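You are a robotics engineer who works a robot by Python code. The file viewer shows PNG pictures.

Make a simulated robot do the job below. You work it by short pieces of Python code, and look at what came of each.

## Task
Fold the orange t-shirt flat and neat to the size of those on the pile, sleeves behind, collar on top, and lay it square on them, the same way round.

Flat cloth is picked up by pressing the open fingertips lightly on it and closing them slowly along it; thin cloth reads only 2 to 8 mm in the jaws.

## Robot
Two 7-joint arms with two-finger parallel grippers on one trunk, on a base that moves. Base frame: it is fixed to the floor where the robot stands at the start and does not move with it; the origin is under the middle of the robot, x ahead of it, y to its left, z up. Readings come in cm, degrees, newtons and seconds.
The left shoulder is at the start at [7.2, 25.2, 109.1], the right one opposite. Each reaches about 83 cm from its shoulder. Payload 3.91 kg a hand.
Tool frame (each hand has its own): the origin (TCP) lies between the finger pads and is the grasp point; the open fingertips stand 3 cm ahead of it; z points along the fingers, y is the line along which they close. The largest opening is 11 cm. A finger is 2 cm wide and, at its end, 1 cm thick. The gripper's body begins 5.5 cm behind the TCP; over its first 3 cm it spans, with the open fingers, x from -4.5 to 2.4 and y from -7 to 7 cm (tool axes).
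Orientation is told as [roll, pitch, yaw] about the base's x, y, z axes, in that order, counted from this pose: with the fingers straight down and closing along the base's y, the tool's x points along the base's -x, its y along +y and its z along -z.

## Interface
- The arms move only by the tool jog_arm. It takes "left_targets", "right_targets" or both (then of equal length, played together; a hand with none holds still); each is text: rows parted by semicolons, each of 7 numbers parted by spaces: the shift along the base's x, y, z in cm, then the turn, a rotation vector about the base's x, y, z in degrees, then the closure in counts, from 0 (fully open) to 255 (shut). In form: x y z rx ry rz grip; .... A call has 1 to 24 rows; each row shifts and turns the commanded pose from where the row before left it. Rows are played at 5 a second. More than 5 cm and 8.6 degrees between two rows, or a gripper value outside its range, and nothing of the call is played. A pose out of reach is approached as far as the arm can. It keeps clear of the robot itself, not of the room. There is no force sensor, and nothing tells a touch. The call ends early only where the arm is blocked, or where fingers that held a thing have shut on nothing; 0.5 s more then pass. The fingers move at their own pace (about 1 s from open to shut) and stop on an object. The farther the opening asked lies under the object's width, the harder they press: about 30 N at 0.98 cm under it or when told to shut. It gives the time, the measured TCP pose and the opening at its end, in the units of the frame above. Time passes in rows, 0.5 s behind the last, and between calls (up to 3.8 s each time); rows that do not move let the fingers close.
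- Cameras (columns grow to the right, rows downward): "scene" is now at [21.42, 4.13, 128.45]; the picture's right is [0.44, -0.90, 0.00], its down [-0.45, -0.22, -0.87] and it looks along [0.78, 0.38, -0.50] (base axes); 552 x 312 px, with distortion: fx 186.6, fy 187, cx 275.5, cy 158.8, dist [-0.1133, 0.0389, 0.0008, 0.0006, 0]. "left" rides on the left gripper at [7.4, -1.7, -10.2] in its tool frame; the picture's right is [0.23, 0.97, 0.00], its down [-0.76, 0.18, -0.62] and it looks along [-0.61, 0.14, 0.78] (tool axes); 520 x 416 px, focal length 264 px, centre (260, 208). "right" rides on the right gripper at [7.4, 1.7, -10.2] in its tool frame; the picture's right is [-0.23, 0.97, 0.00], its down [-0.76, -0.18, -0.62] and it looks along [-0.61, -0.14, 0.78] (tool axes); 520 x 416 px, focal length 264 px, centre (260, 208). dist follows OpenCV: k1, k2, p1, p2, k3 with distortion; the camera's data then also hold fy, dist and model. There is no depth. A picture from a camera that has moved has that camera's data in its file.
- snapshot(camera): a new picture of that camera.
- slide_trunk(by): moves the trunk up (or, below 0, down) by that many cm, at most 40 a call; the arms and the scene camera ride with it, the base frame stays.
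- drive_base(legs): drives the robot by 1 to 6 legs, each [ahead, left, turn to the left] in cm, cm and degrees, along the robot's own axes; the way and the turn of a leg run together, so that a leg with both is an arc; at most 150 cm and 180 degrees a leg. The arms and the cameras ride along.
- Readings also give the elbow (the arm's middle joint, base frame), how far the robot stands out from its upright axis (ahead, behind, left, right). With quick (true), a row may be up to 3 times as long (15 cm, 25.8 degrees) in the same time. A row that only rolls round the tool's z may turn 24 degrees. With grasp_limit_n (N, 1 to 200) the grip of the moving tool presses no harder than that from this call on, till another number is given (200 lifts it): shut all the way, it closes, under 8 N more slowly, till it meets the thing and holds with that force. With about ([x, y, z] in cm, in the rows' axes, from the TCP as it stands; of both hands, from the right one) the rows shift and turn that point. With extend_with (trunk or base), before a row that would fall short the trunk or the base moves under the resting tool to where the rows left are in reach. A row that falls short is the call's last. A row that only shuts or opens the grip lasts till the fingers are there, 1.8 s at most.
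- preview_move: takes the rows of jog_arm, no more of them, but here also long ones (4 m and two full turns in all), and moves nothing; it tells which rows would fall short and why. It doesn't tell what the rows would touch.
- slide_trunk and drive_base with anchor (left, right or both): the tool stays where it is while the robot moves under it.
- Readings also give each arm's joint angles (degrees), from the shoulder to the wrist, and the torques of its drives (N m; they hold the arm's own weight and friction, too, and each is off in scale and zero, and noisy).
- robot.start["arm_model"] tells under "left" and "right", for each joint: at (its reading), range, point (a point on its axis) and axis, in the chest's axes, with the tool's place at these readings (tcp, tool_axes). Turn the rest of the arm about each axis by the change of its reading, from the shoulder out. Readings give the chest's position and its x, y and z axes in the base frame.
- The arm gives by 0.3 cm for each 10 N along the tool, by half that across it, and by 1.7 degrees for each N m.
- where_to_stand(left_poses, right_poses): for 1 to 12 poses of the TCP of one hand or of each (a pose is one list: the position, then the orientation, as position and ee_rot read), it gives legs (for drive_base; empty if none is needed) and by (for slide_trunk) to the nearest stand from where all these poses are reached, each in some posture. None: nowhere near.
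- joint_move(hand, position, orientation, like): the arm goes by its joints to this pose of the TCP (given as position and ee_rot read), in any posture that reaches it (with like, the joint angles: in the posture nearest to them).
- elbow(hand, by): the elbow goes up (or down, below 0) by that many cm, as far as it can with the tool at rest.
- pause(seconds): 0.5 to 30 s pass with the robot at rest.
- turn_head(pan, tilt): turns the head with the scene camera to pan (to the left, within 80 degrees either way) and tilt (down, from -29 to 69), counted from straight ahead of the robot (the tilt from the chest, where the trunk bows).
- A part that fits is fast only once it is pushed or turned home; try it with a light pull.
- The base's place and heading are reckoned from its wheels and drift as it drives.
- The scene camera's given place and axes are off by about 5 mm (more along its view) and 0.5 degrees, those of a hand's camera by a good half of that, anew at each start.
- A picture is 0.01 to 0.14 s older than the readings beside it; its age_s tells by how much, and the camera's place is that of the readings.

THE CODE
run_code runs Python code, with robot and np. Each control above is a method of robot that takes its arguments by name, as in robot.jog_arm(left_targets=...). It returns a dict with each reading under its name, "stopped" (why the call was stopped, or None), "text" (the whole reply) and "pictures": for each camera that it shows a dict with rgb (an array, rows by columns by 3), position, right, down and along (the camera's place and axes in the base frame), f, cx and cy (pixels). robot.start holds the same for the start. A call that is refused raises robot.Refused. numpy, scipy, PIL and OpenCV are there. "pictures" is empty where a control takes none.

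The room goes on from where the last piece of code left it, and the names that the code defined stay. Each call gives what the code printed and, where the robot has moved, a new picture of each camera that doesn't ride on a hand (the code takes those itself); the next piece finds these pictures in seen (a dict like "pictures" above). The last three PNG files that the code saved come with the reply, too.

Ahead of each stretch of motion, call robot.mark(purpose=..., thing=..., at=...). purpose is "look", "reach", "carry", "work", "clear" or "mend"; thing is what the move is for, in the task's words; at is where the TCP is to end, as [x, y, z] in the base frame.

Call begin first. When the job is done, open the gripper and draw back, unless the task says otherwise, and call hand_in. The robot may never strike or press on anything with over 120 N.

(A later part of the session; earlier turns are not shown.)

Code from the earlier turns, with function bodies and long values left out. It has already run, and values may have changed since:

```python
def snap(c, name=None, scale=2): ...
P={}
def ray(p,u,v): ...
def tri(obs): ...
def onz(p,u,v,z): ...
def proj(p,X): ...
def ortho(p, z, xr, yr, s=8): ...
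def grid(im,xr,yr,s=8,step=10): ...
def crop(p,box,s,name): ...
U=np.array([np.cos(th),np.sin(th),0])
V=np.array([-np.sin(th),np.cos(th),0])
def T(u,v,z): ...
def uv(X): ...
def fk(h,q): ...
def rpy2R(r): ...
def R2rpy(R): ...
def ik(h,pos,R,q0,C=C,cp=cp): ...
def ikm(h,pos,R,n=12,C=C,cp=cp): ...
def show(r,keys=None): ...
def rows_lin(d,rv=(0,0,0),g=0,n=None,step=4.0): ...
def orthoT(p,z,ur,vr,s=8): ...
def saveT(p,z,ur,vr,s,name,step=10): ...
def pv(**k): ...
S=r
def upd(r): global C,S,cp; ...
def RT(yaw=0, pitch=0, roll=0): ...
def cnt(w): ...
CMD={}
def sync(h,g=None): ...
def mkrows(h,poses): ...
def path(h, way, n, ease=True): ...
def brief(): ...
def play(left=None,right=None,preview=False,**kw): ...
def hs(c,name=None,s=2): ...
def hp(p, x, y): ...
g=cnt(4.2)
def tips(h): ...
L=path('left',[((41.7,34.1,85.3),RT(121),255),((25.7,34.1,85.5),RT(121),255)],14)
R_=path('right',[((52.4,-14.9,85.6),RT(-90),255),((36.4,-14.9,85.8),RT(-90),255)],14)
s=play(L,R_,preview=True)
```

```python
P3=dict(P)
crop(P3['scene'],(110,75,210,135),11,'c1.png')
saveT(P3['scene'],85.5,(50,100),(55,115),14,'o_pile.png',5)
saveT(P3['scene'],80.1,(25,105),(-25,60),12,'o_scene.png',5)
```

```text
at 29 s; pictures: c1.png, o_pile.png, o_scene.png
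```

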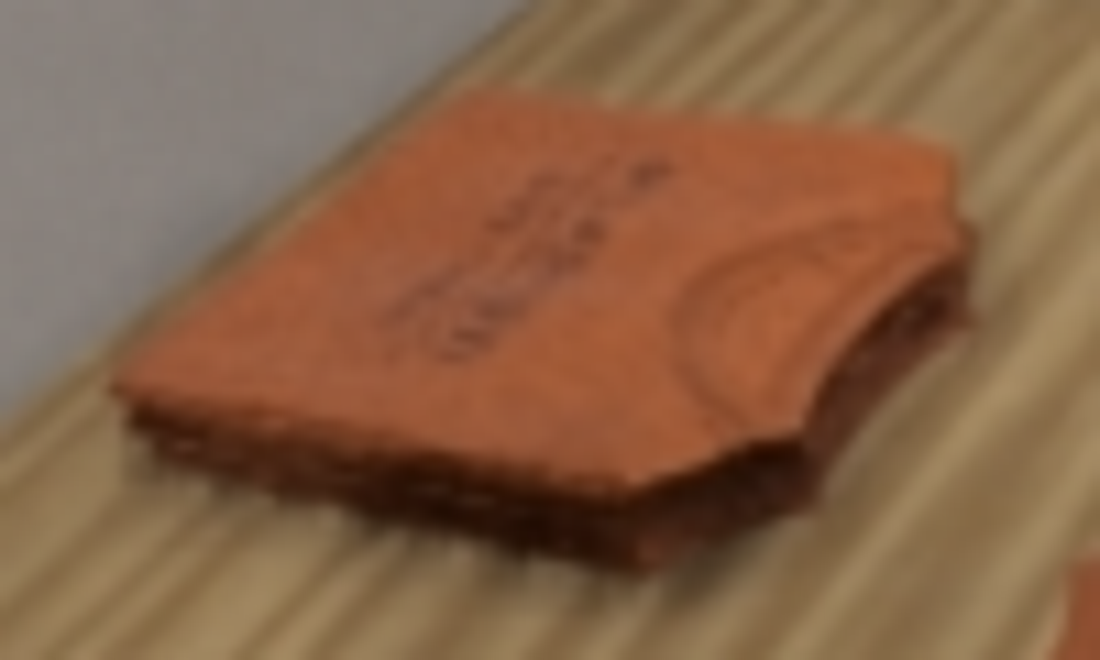

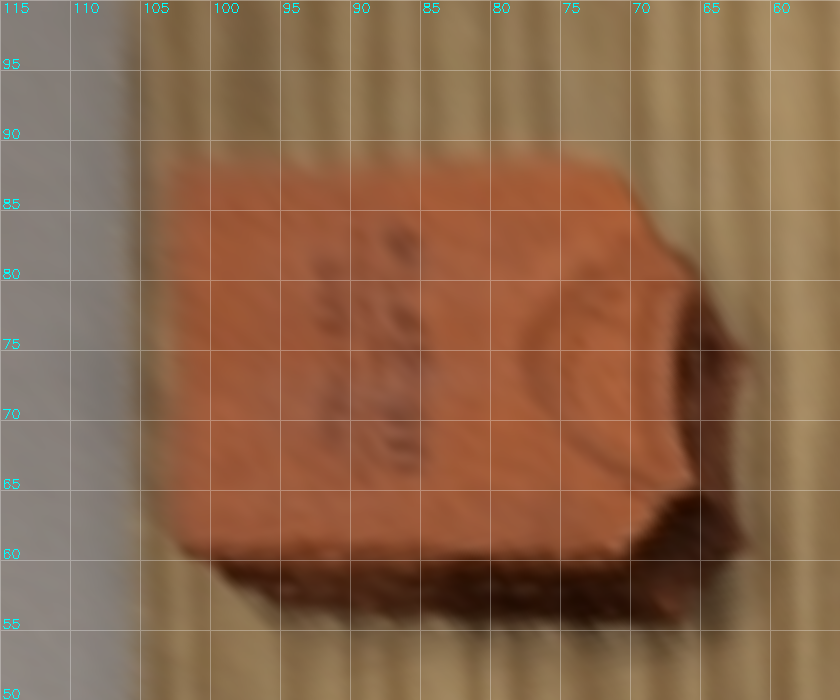

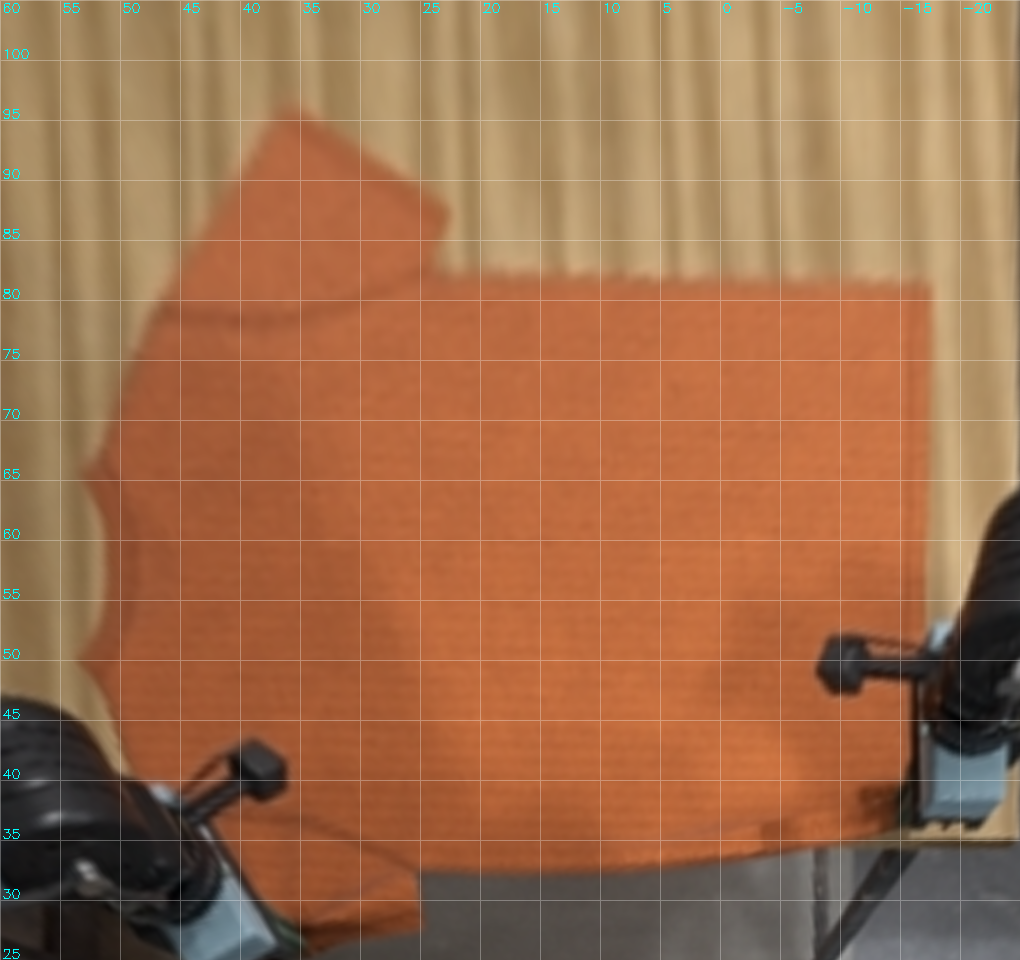

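```python
def arc(uf,r,z0,v0,v1,a0,a1,n,Rf,sq=.1,sgn=1,g=255):
    out=[]
    for k in range(1,n+1):
        a=a0+(a1-a0)*k/n;t=np.radians(a);rr=r*(1-sq*np.sin(t)**2)
        u=uf-sgn*rr*np.cos(t);z=z0+rr*np.sin(t);v=v0+(v1-v0)*(1-np.cos(t))/2
        out.append((u*U+v*V+np.array([0,0,z]),Rf(a),g))
    return out
robot.mark(purpose='work',thing='fold the near side of the orange t-shirt',at=list(T(46,33.6,98.5)))
RfL=lambda a:RT(121-62*np.clip((a-8)/160,0,1))
L=arc(42.9,17.3,83.1,34.1,33.4,8,100,13,RfL)
R_=arc(41.6,5.6,83.6,-14.9,-15.2,24,100,13,lambda a:RT(-90),sq=0)
s=play(L,R_,preview=True);print(s)
if 'every' in s:
    play(L,R_);brief()
    hs('left');hs('right');hs('scene')
```

```text
every row is in reach
left uvz [45.67 33.74 98.51] cmd [45.61 33.69 98.48] rot [0.2, 0.0, 103.2] w 0.36 q [96.7, 54.3, -94.6, 94.0, -93.4, 81.8, -54.6] tq [17.16, 1.17, 8.23, 0.42, -0.16, -0.29, 0.1] el [ 20.55  50.98 122.19]
right uvz [ 42.61 -15.04  89.13] cmd [ 42.57 -15.08  89.11] rot [-0.2, 0.0, -72.2] w 0.57 q [89.2, 33.0, -100.8, 95.0, -102.3, 73.7, -25.2] tq [15.7, 1.15, 6.5, 1.16, -0.19, -0.01, 0.18] el [ 27.58 -40.36 117.41]
t 32.4 stopped None base [-3.13  0.51] 17.9
at 34 s; pictures: scene, left.png, right.png, scene.png
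```

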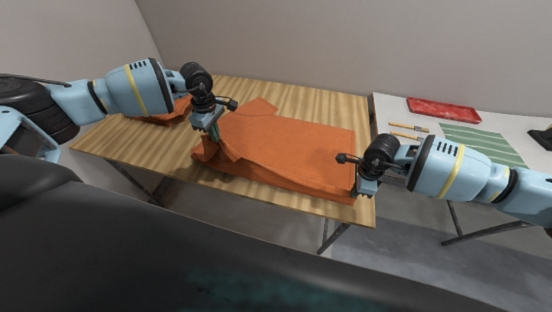

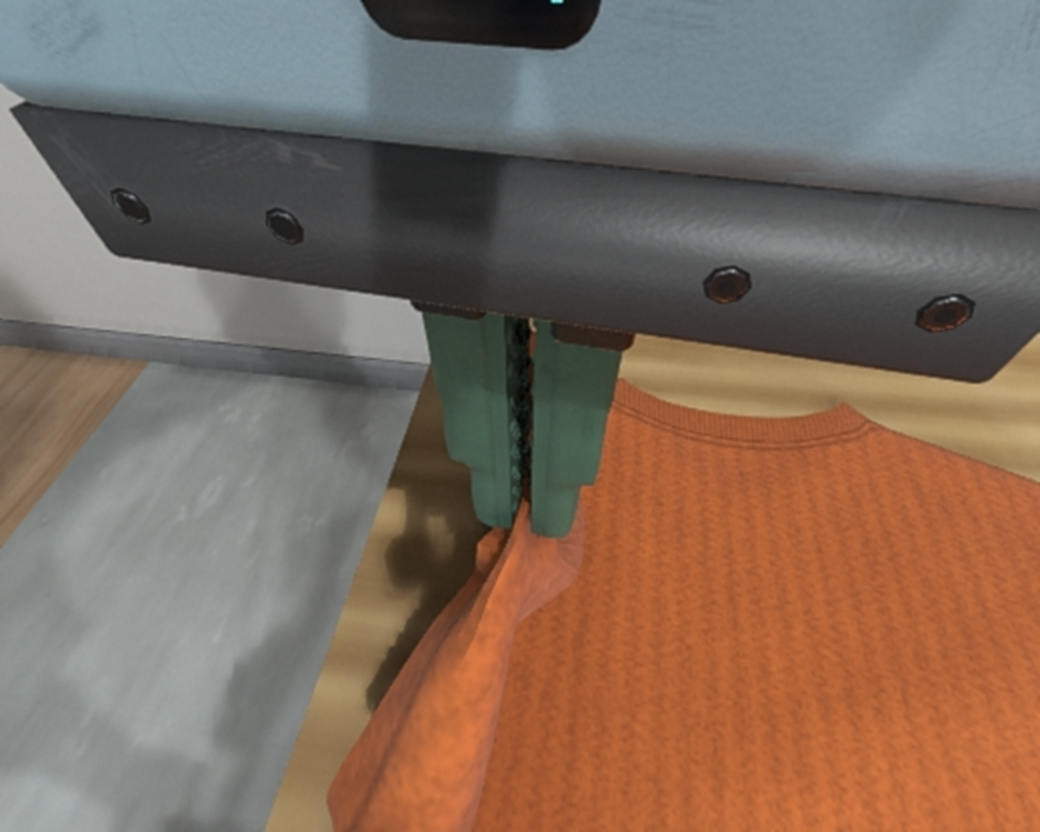

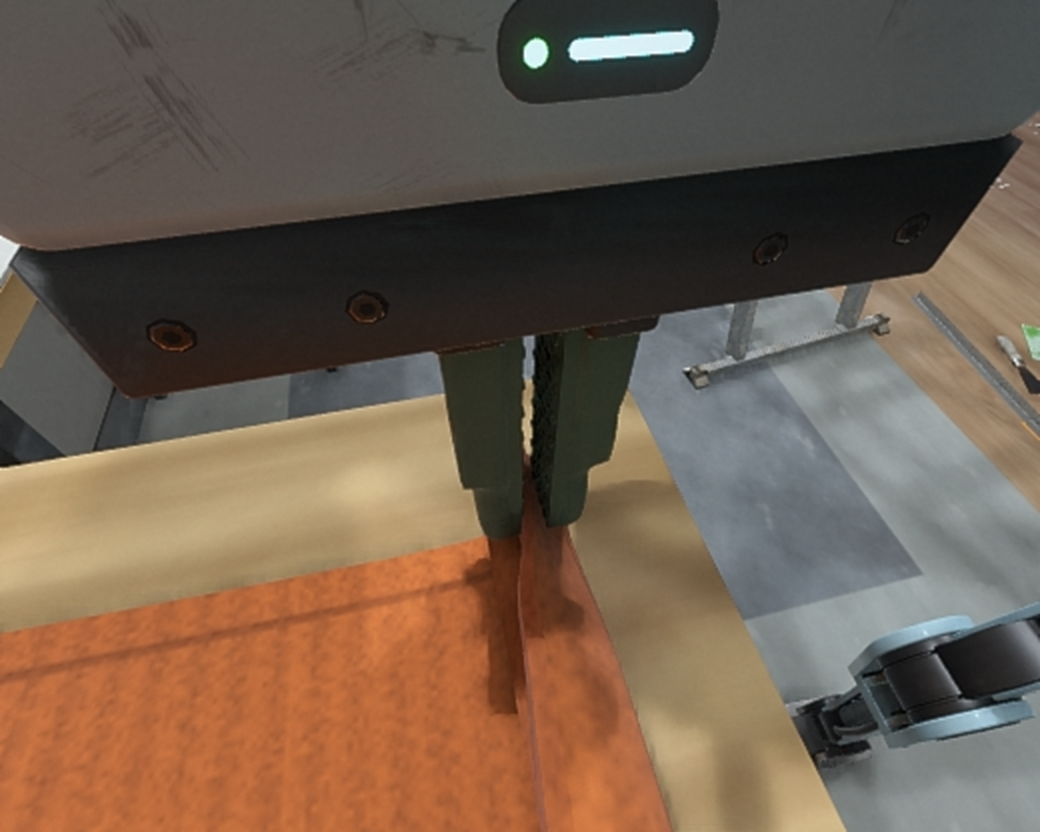

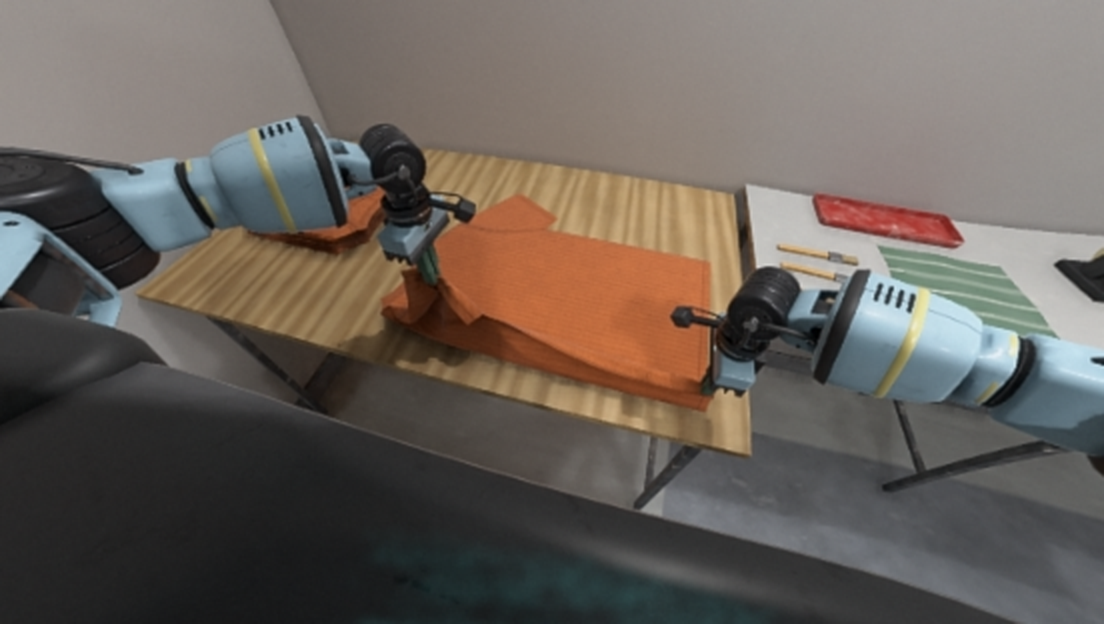

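```python
crop(P['scene'],(180,105,380,220),6,'c1.png')
print(pv(left_targets=mkrows('left',arc(42.9,17.3,83.1,34.1,33.4,100,170,10,RfL))))
```

```text
every row is in reach
at 34 s; pictures: scene, c1.png
```

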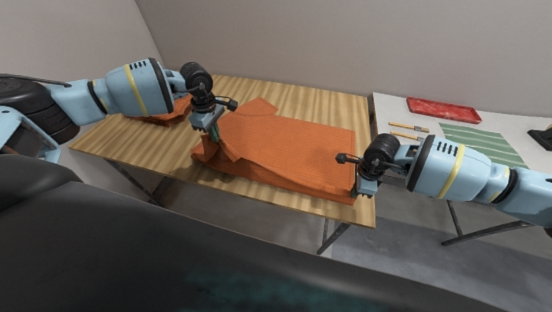

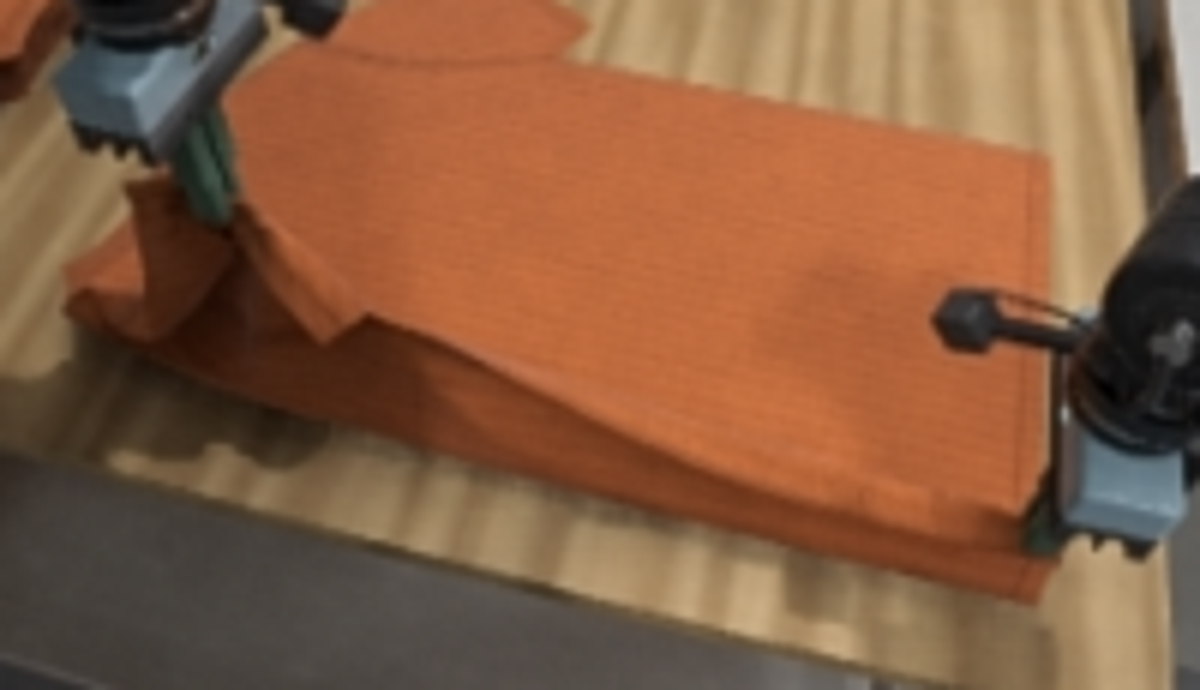

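```python
robot.mark(purpose='work',thing='fold the near side of the orange t-shirt',at=list(T(45.7,33.7,98.5)))
upd(robot.slide_trunk(by=-14,anchor='both'));brief();print(S['chest position'])
if not S['stopped']:
    upd(robot.drive_base(legs=[[12,0,0]],anchor='both'));brief();print(S['chest position'])
hs('scene');crop(P['scene'],(100,100,450,312),3,'c1.png')
saveT(P['scene'],80.1,(15,115),(-40,130),7,'o_scene.png')
```

```text
left uvz [45.72 33.67 98.6 ] cmd [45.61 33.69 98.48] rot [0.3, -0.2, 103.1] w 0.36 q [124.3, 60.7, -80.3, 106.4, -84.3, 102.4, -48.2] tq [14.45, -0.7, 7.96, -0.84, -0.1, -0.29, 0.03] el [ 22.94  53.22 110.91]
right uvz [ 42.62 -15.04  89.18] cmd [ 42.57 -15.08  89.11] rot [0.0, -0.1, -72.1] w 0.57 q [117.0, 40.0, -87.6, 114.8, -92.3, 91.4, -15.4] tq [13.89, 1.46, 6.97, 0.36, -0.23, -0.09, 0.07] el [ 31.61 -43.86 107.6 ]
t 36.4 stopped None base [-3.13  0.51] 17.9
[2.24, 1.2, 110.14]
left uvz [45.83 33.6  98.47] cmd [45.61 33.69 98.48] rot [0.3, 0.0, 103.0] w 0.36 q [123.3, 75.7, -75.7, 131.6, -77.7, 102.4, -37.3] tq [9.68, -0.67, 7.03, -1.31, 0.03, -0.17, 0.03] el [ 27.3   57.2  110.42]
right uvz [ 42.66 -15.06  89.07] cmd [ 42.57 -15.08  89.11] rot [-0.1, -0.2, -72.3] w 0.57 q [116.2, 44.3, -87.8, 138.9, -92.4, 91.9, 4.5] tq [10.96, 0.76, 5.96, 0.58, -0.05, 0.02, 0.11] el [ 42.   -45.83 107.31]
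t 39.5 stopped None base [9.12 0.66] 17.7
[13.71, 4.91, 110.08]
at 40 s; pictures: scene, scene.png, c1.png, o_scene.png
```

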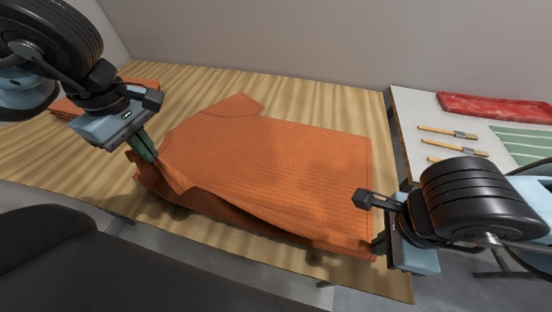

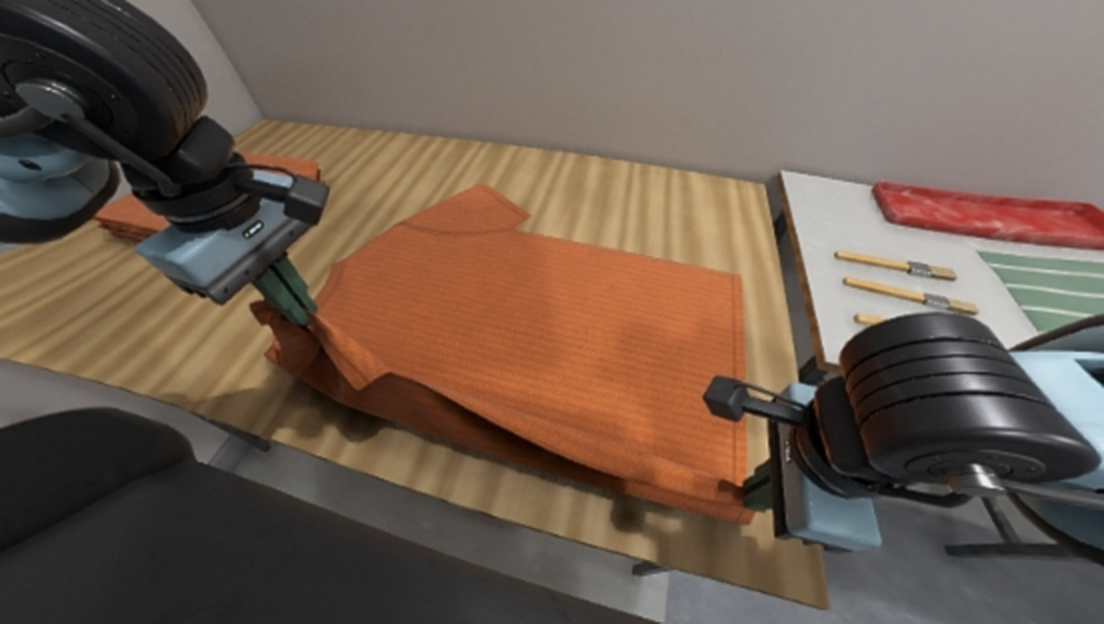

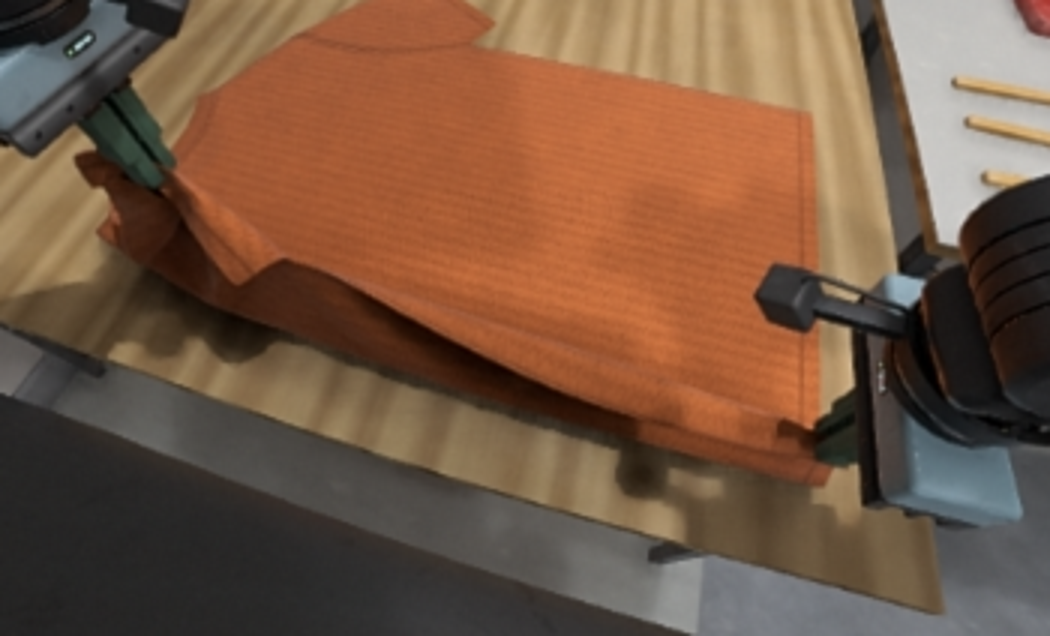

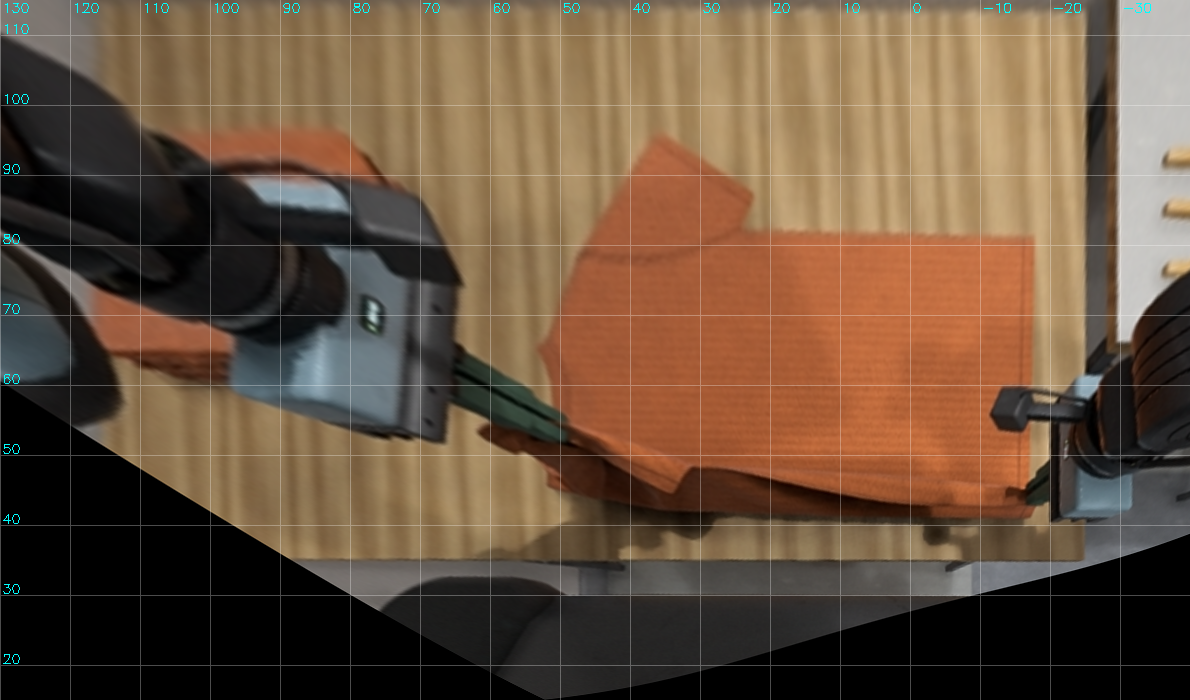

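```python
def tiparc(uf,r,z0,v0,v1,a0,a1,n,Rf,sq=.1,sgn=1,g=255):
    return [(p-3*R[:,2],R,g) for p,R,g in arc(uf,r,z0,v0,v1,a0,a1,n,Rf,sq,sgn,g)]
def lowest(pose,w=0):
    p,R,g=pose
    pts=[(x,y,z) for x in(-4.5,2.4) for y in(-7,7) for z in(-5.5,-8.5)]+[(10,y,-10) for y in(-4,4)]
    return min((p+R@np.array(a))[2] for a in pts)
for pit in [55,45,35]:
    fr=lambda a,a0,a1:np.clip((a-a0)/(a1-a0),0,1)
    RfL=lambda a:RT(85.35-(85.35-68)*fr(a,100,162),pit*fr(a,100,162))
    RfR=lambda a:RT(-90,pit*fr(a,100,145))
    L=tiparc(42.9,17.3,80.1,34.1,33.4,100,162,12,RfL)
    R_=tiparc(41.6,5.6,80.6,-14.9,-15.2,100,145,12,RfR,sq=0)
    print(pit,play(L,R_,preview=True),lowest(L[-1]),lowest(R_[-1]))
```

```text
55 left hand would fall short: row 12 (row 12: joint 3, 6 at its end (1 is at the shoulder); short by 1.0 cm and 3.0 degrees; no clear posture reaches the last pose from here; it does with the base 10.0 cm ahead and 0.0 to the left; it does with the tool turned by [1.0, -14.0, 5.0] degrees about the base axes; with extend_with the robot looks for a place from which the rows are in reach) 83.57294325663173 82.9533634425268
45 every row is in reach 85.62403512467479 84.87268821534568
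35 every row is in reach 87.66816618401322 86.75978536556495
at 40 s; pictures: scene
```

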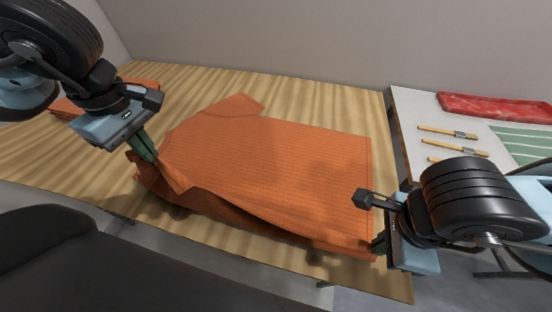

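```python
RfL=lambda a:RT(85.35-(85.35-68)*fr(a,100,162),46*fr(a,100,162))
RfR=lambda a:RT(-90,55*fr(a,100,145))
L=tiparc(42.9,17.3,80.1,34.1,33.4,100,162,12,RfL)
R_=tiparc(41.6,5.6,80.6,-14.9,-15.2,100,145,12,RfR,sq=0)
robot.mark(purpose='work',thing='fold the near side of the orange t-shirt',at=list(L[-1][0].round(1)))
s=play(L,R_,preview=True);print(s)
if 'every' in s:
    play(L,R_);brief()
    hs('left');hs('right');hs('scene');saveT(P['scene'],80.5,(25,105),(-25,60),12,'scene.png',5)
```

```text
every row is in reach
left uvz [61.48 33.31 87.43] cmd [61.35 33.42 87.48] rot [44.1, 15.9, 91.9] w 0.33 q [124.1, 30.1, -118.4, 52.6, -55.9, 115.3, -92.8] tq [21.55, -0.83, 5.56, -2.17, 0.18, 0.5, 0.05] el [ 46.48  40.02 109.5 ]
right uvz [ 48.66 -15.16  85.5 ] cmd [ 48.64 -15.17  85.53] rot [-55.0, 0.0, -72.1] w 0.39 q [111.9, 30.1, -99.3, 87.0, -50.3, 106.4, -30.6] tq [15.87, 0.46, 6.47, 1.04, 0.62, 0.45, 0.14] el [ 46.04 -38.84 104.1 ]
t 43.4 stopped None base [9.11 0.67] 17.7
at 44 s; pictures: scene, left.png, right.png, scene.png
```

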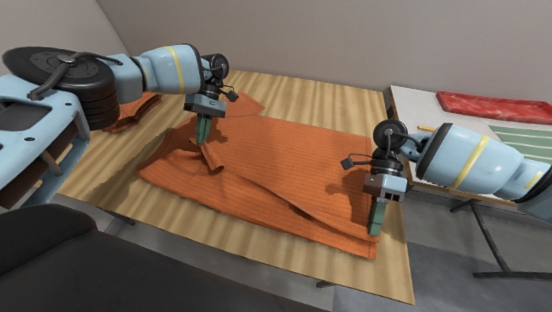

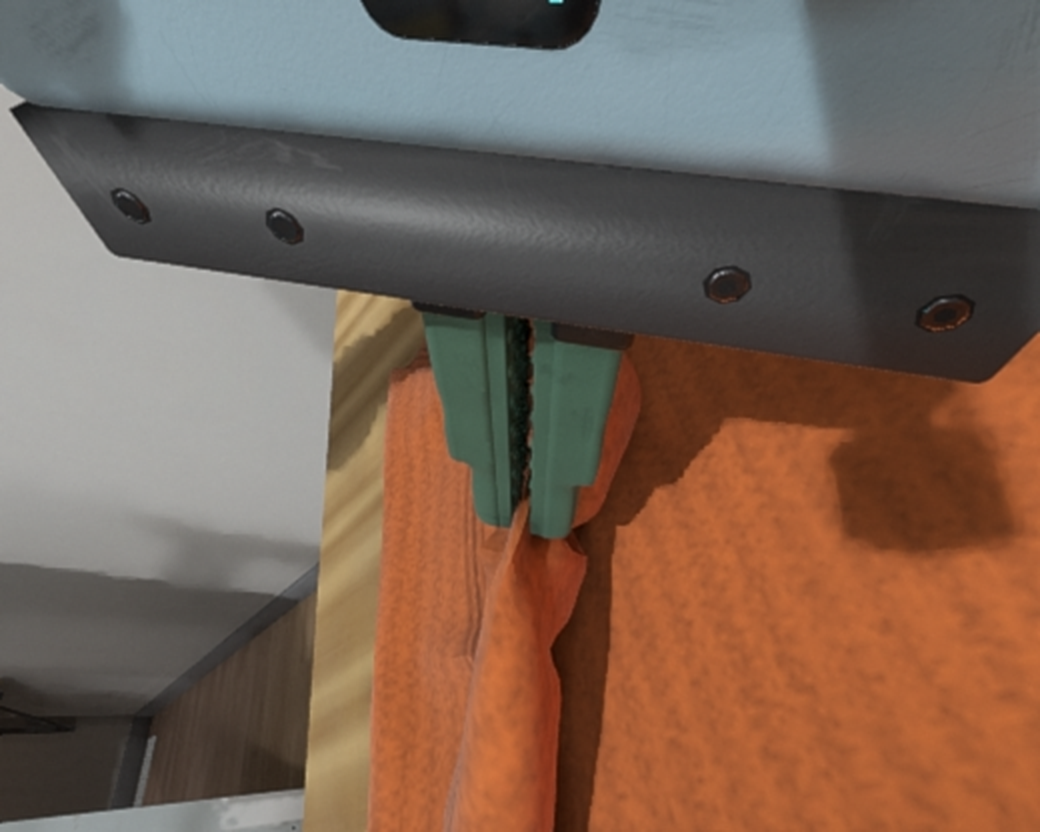

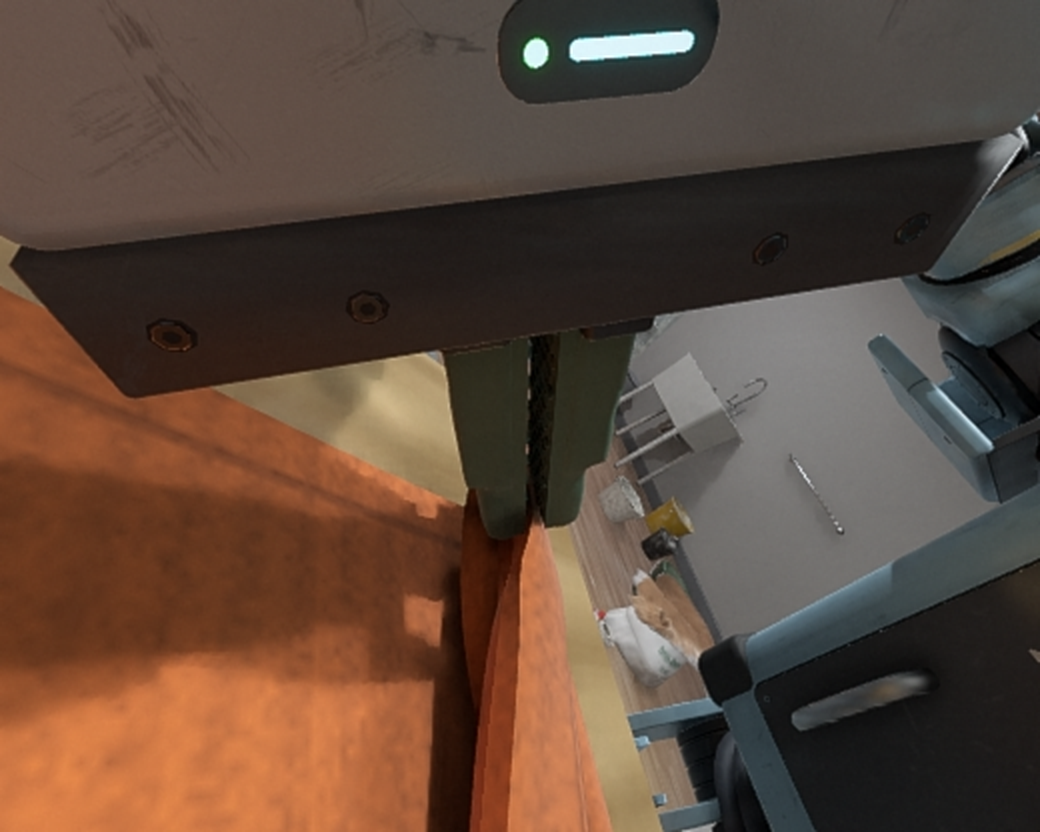

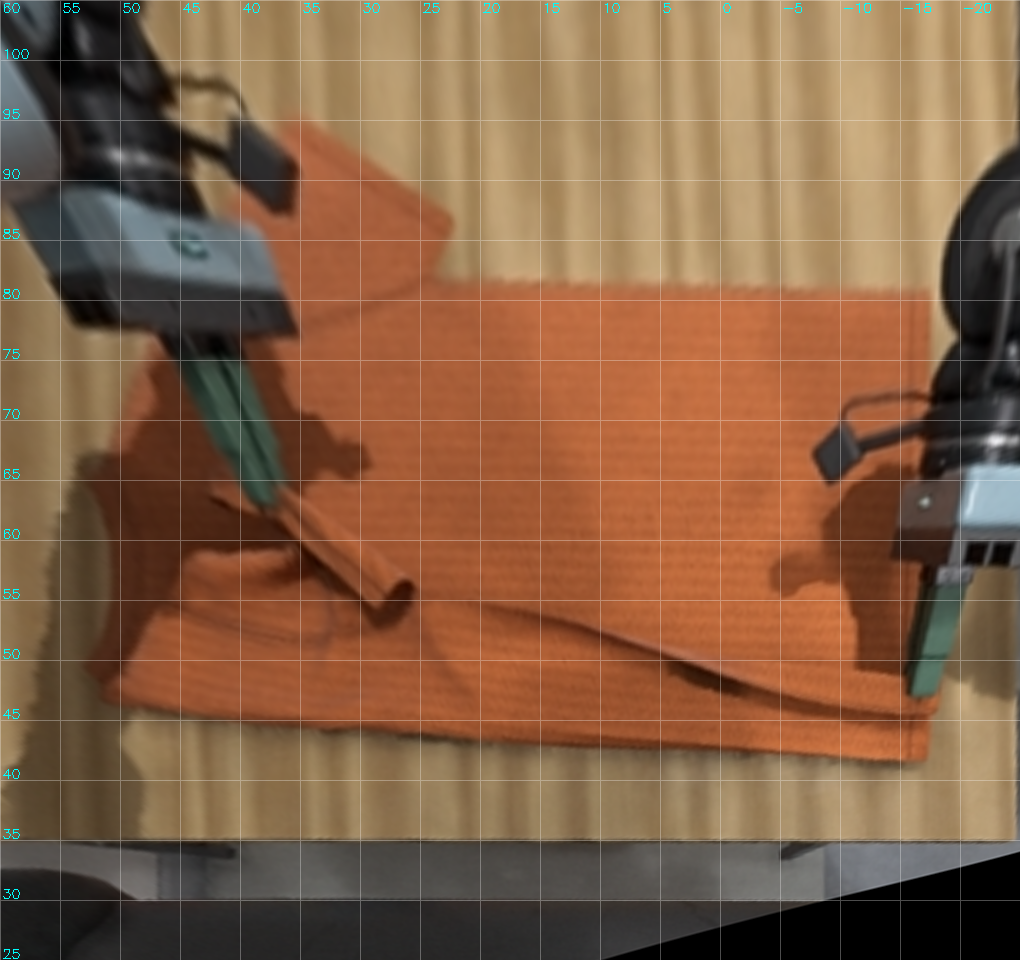

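```python
def cu(h): return np.array([CMD[h]['p']@U,CMD[h]['p']@V,CMD[h]['p'][2]])
l=cu('left');rr=cu('right');RL=CMD['left']['R'];RR=CMD['right']['R']
L=path('left',[(l+[-1.0,0.4,-2.6],RL,255)],4);R_=path('right',[(rr+[0.6,0,-0.6],RR,255)],4)
play(L,R_);brief()
hs('scene');saveT(P['scene'],80.5,(25,105),(-25,60),12,'o1.png',5)
robot.mark(purpose='clear',thing='near side of the orange t-shirt',at=list(T(*(l+[4,0,3]))))
l=cu('left');rr=cu('right');g=cnt(2.8)
L=path('left',[(l,RL,g)],3,False);R_=path('right',[(rr,RR,g)],3,False)
sv={h:dict(CMD[h]) for h in CMD};CMD['left']['g']=CMD['right']['g']=g
L+=path('left',[(l+[4,0.5,4.5],RT(72,35),g)],5);R_+=path('right',[(rr+[5,0,3.5],RT(-90,42),g)],5)
CMD.update(sv)
s=play(L,R_,preview=True);print(s)
if 'every' in s:
    play(L,R_);brief()
    hs('scene');saveT(P['scene'],80.5,(25,105),(-25,60),12,'o2.png',5)
```

```text
left uvz [60.52 33.66 84.8 ] cmd [60.35 33.82 84.88] rot [44.1, 15.9, 91.8] w 0.33 q [121.9, 31.4, -118.4, 54.9, -56.9, 112.4, -92.5] tq [21.34, 0.3, 5.46, -1.64, 0.19, 0.46, 0.07] el [ 46.07  40.78 108.39]
right uvz [ 49.31 -15.18  84.86] cmd [ 49.24 -15.17  84.93] rot [-55.2, 0.1, -72.1] w 0.39 q [111.3, 29.2, -99.4, 84.7, -50.9, 107.0, -32.0] tq [16.45, 0.89, 6.75, 1.04, 0.54, 0.48, 0.17] el [ 46.27 -38.38 103.69]
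t 45.0 stopped None base [9.11 0.67] 17.7
every row is in reach
left uvz [64.53 34.14 89.31] cmd [64.35 34.32 89.38] rot [34.1, 10.2, 92.8] w 2.79 q [127.5, 31.2, -116.6, 52.8, -60.2, 109.7, -89.8] tq [21.82, -0.52, 5.51, -1.79, 0.17, 0.37, 0.07] el [ 46.1   40.55 111.4 ]
right uvz [ 54.29 -15.19  88.42] cmd [ 54.24 -15.17  88.43] rot [-42.0, -0.2, -72.2] w 2.79 q [117.4, 28.5, -96.6, 82.4, -57.3, 106.4, -33.2] tq [17.57, 0.96, 7.04, -0.06, 0.42, 0.43, 0.06] el [ 46.81 -38.03 107.1 ]
t 57.1 stopped None base [9.11 0.67] 17.7
at 57 s; pictures: scene, o1.png, scene.png, o2.png
```

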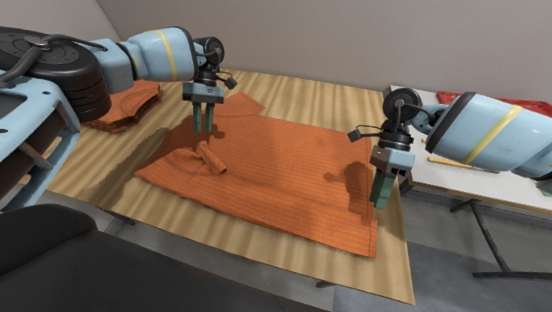

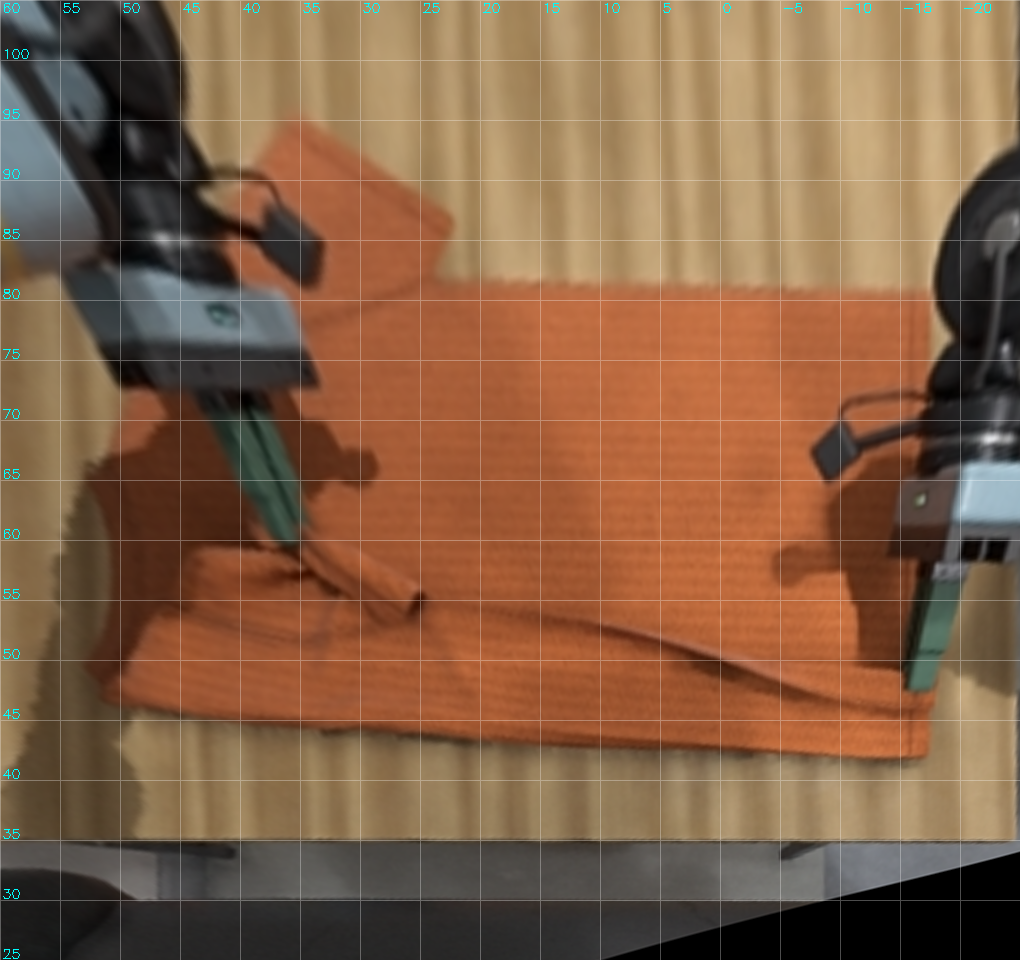

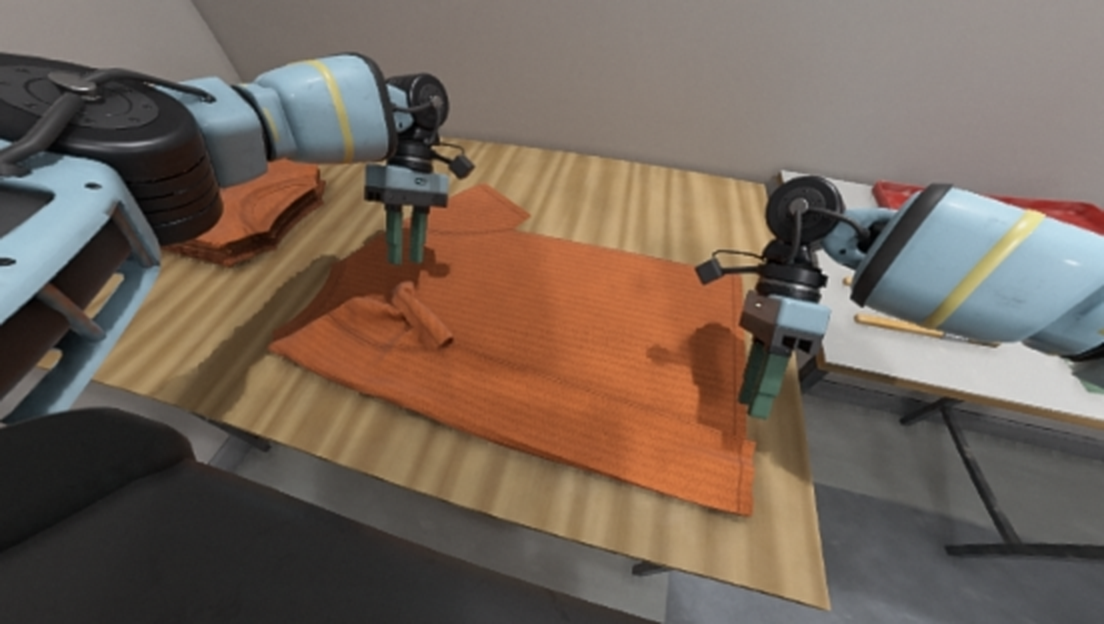

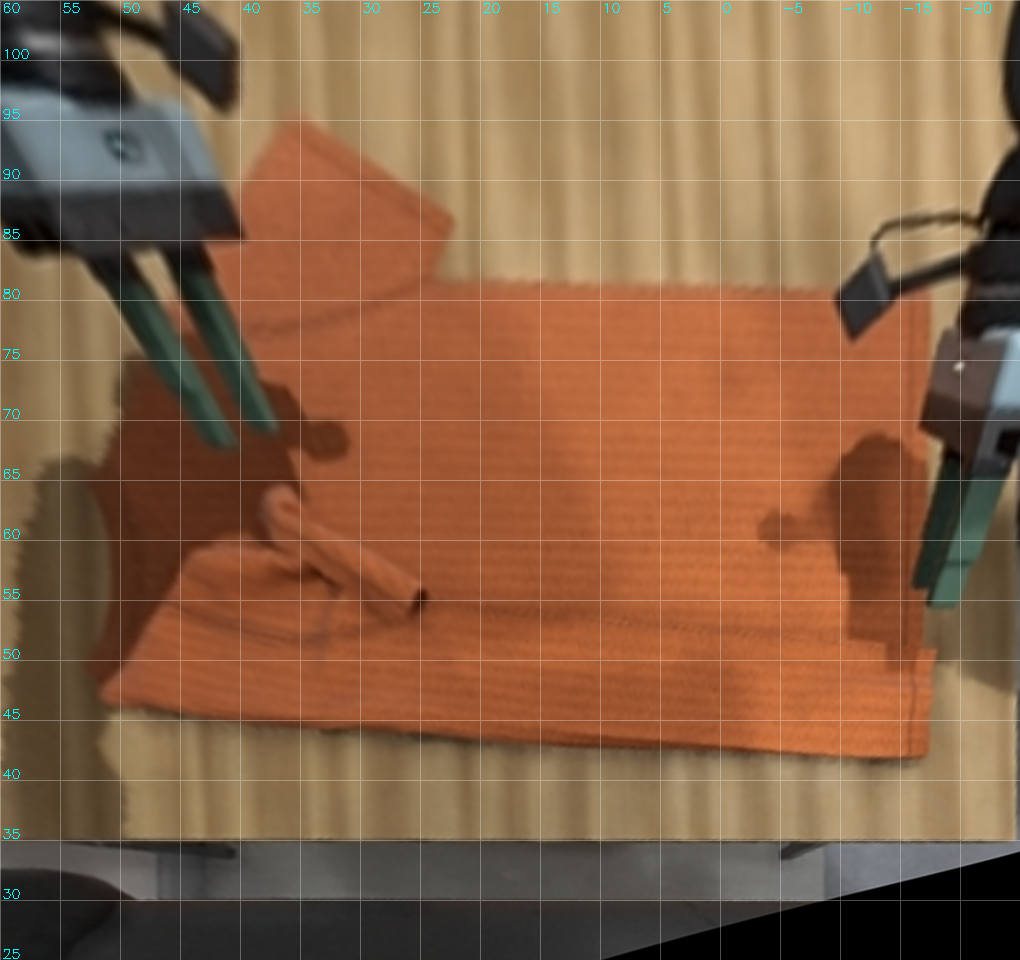

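```python
hs('left');crop(P['scene'],(125,125,255,205),9,'c1.png');hs('right')
PL3=P['left']
```

```text
at 57 s; pictures: left.png, c1.png, right.png
```

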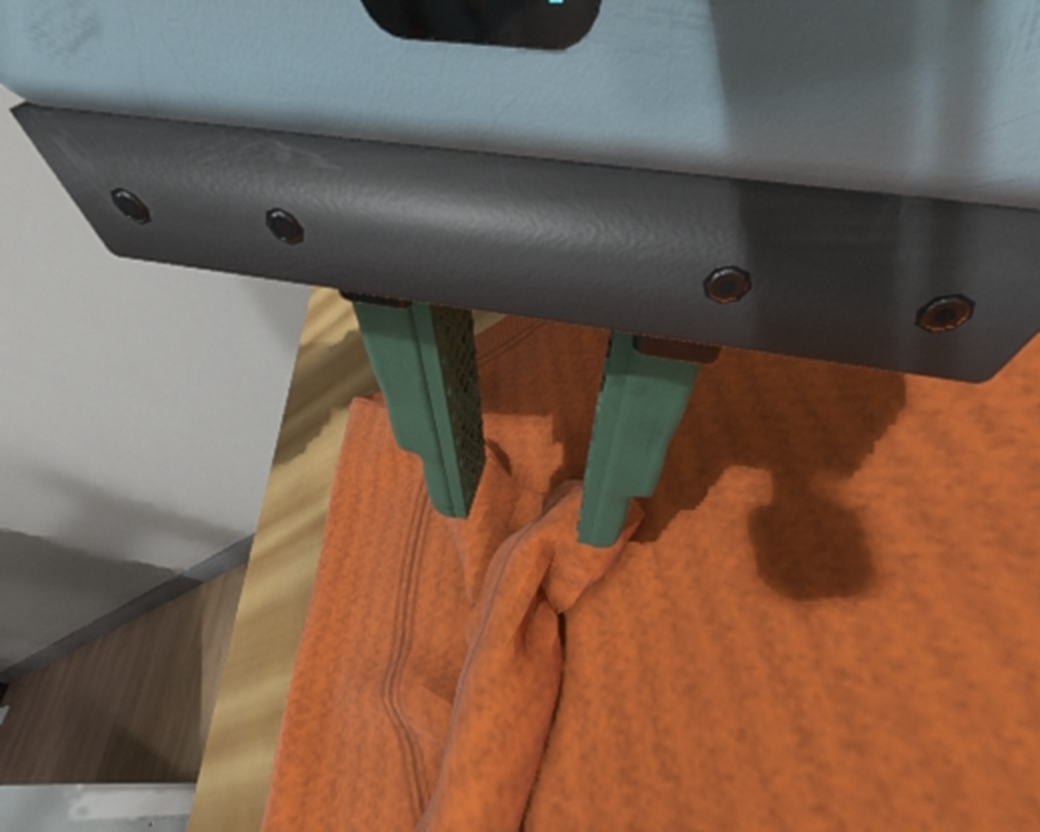

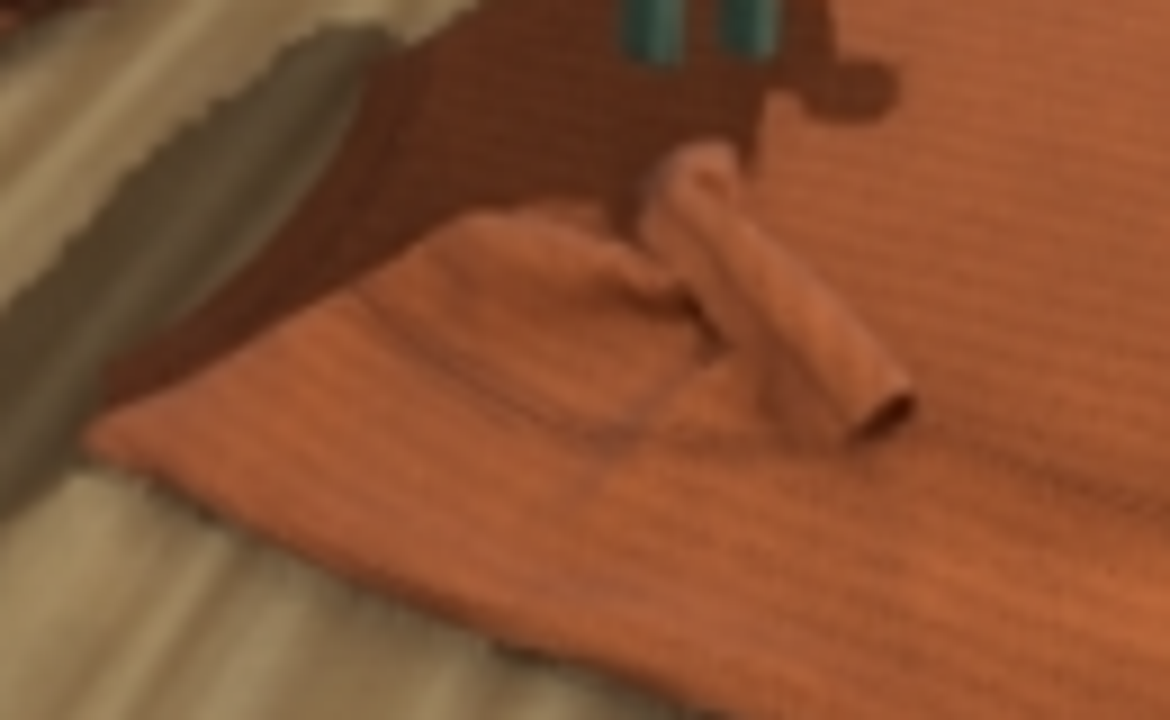

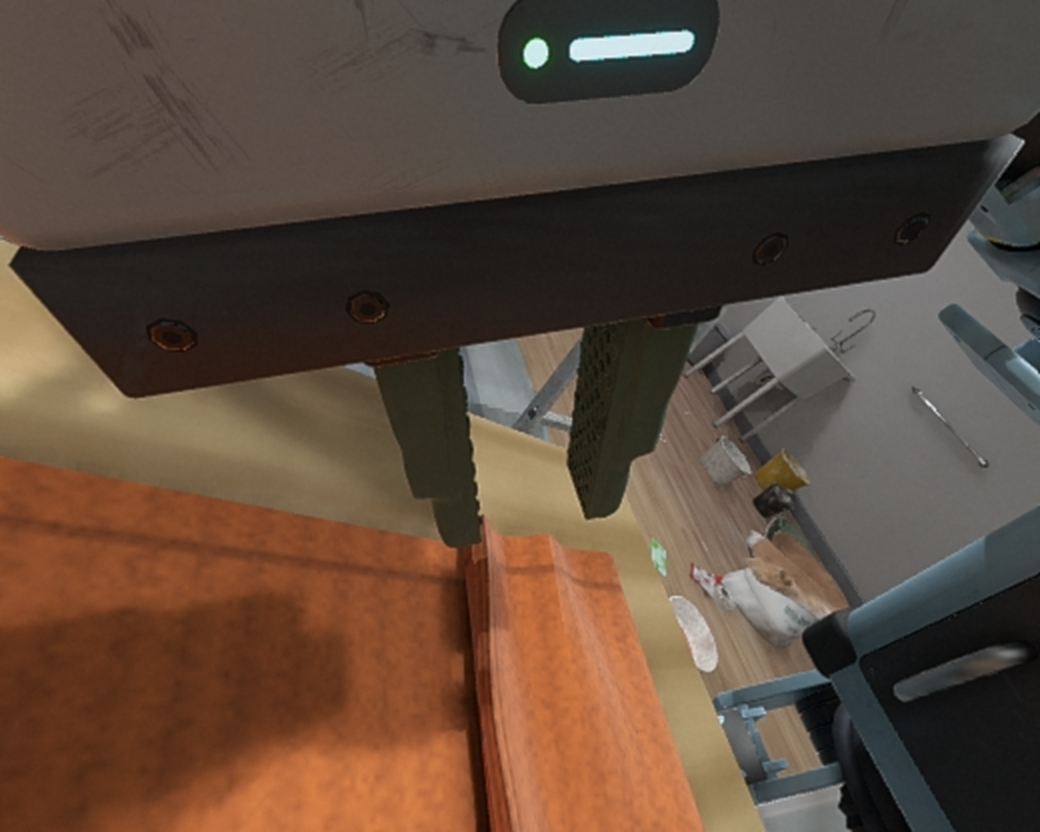

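```python
robot.mark(purpose='mend',thing='crumpled near sleeve of the orange t-shirt',at=list(T(60,38,93)))
g=cnt(4.5)
L=path('left',[((60,38,93),RT(135),g)],10)
s=play(L,None,preview=True);print(s)
if 'every' in s:
    play(L,None);brief()
    PL4=hs('left');PS4=hs('scene');crop(P['scene'],(125,125,255,205),9,'c1.png')
    saveT(PL4,81,(42,76),(18,56),26,'scene.png',2)
```

```text
every row is in reach
Traceback (most recent call last):
  File "code30", line 7, in <module>
    play(L,None);brief()
    ~~~~^^^^^^^^
  File "code15", line 35, in play
    r=upd(robot.jog_arm(**a,**kw))
          ~~~~~~~~~~~~~^^^^^^^^^^
Refused: row 5 steps farther than a row can; nothing moved
at 57 s; pictures: scene
```

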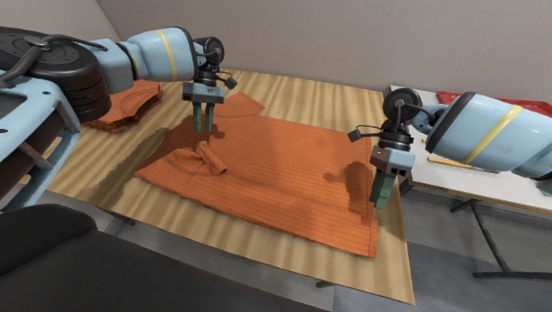

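```python
L=path('left',[((60,38,93),RT(135),g)],12)
play(L,None);brief()
PL4=hs('left');PS4=hs('scene');crop(P['scene'],(125,125,255,205),9,'c1.png')
saveT(PL4,81,(42,76),(18,56),26,'scene.png',2)
```

```text
left uvz [60.15 37.85 93.01] cmd [60. 38. 93.] rot [0.4, -0.1, 152.7] w 4.59 q [146.8, 60.3, -119.9, 100.0, -78.1, 81.5, -9.6] tq [15.02, -4.29, 8.24, -1.5, 0.02, -0.27, 0.07] el [ 33.79  53.23 115.99]
right uvz [ 54.27 -15.16  88.41] cmd [ 54.24 -15.17  88.43] rot [-42.0, -0.2, -72.2] w 2.79 q [118.1, 28.4, -97.7, 82.5, -56.6, 105.8, -33.6] tq [16.9, 1.3, 6.48, 0.27, 0.38, 0.38, 0.12] el [ 46.85 -37.95 107.39]
t 60.1 stopped None base [9.12 0.66] 17.7
at 60 s; pictures: scene, left.png, c1.png, scene.png
```

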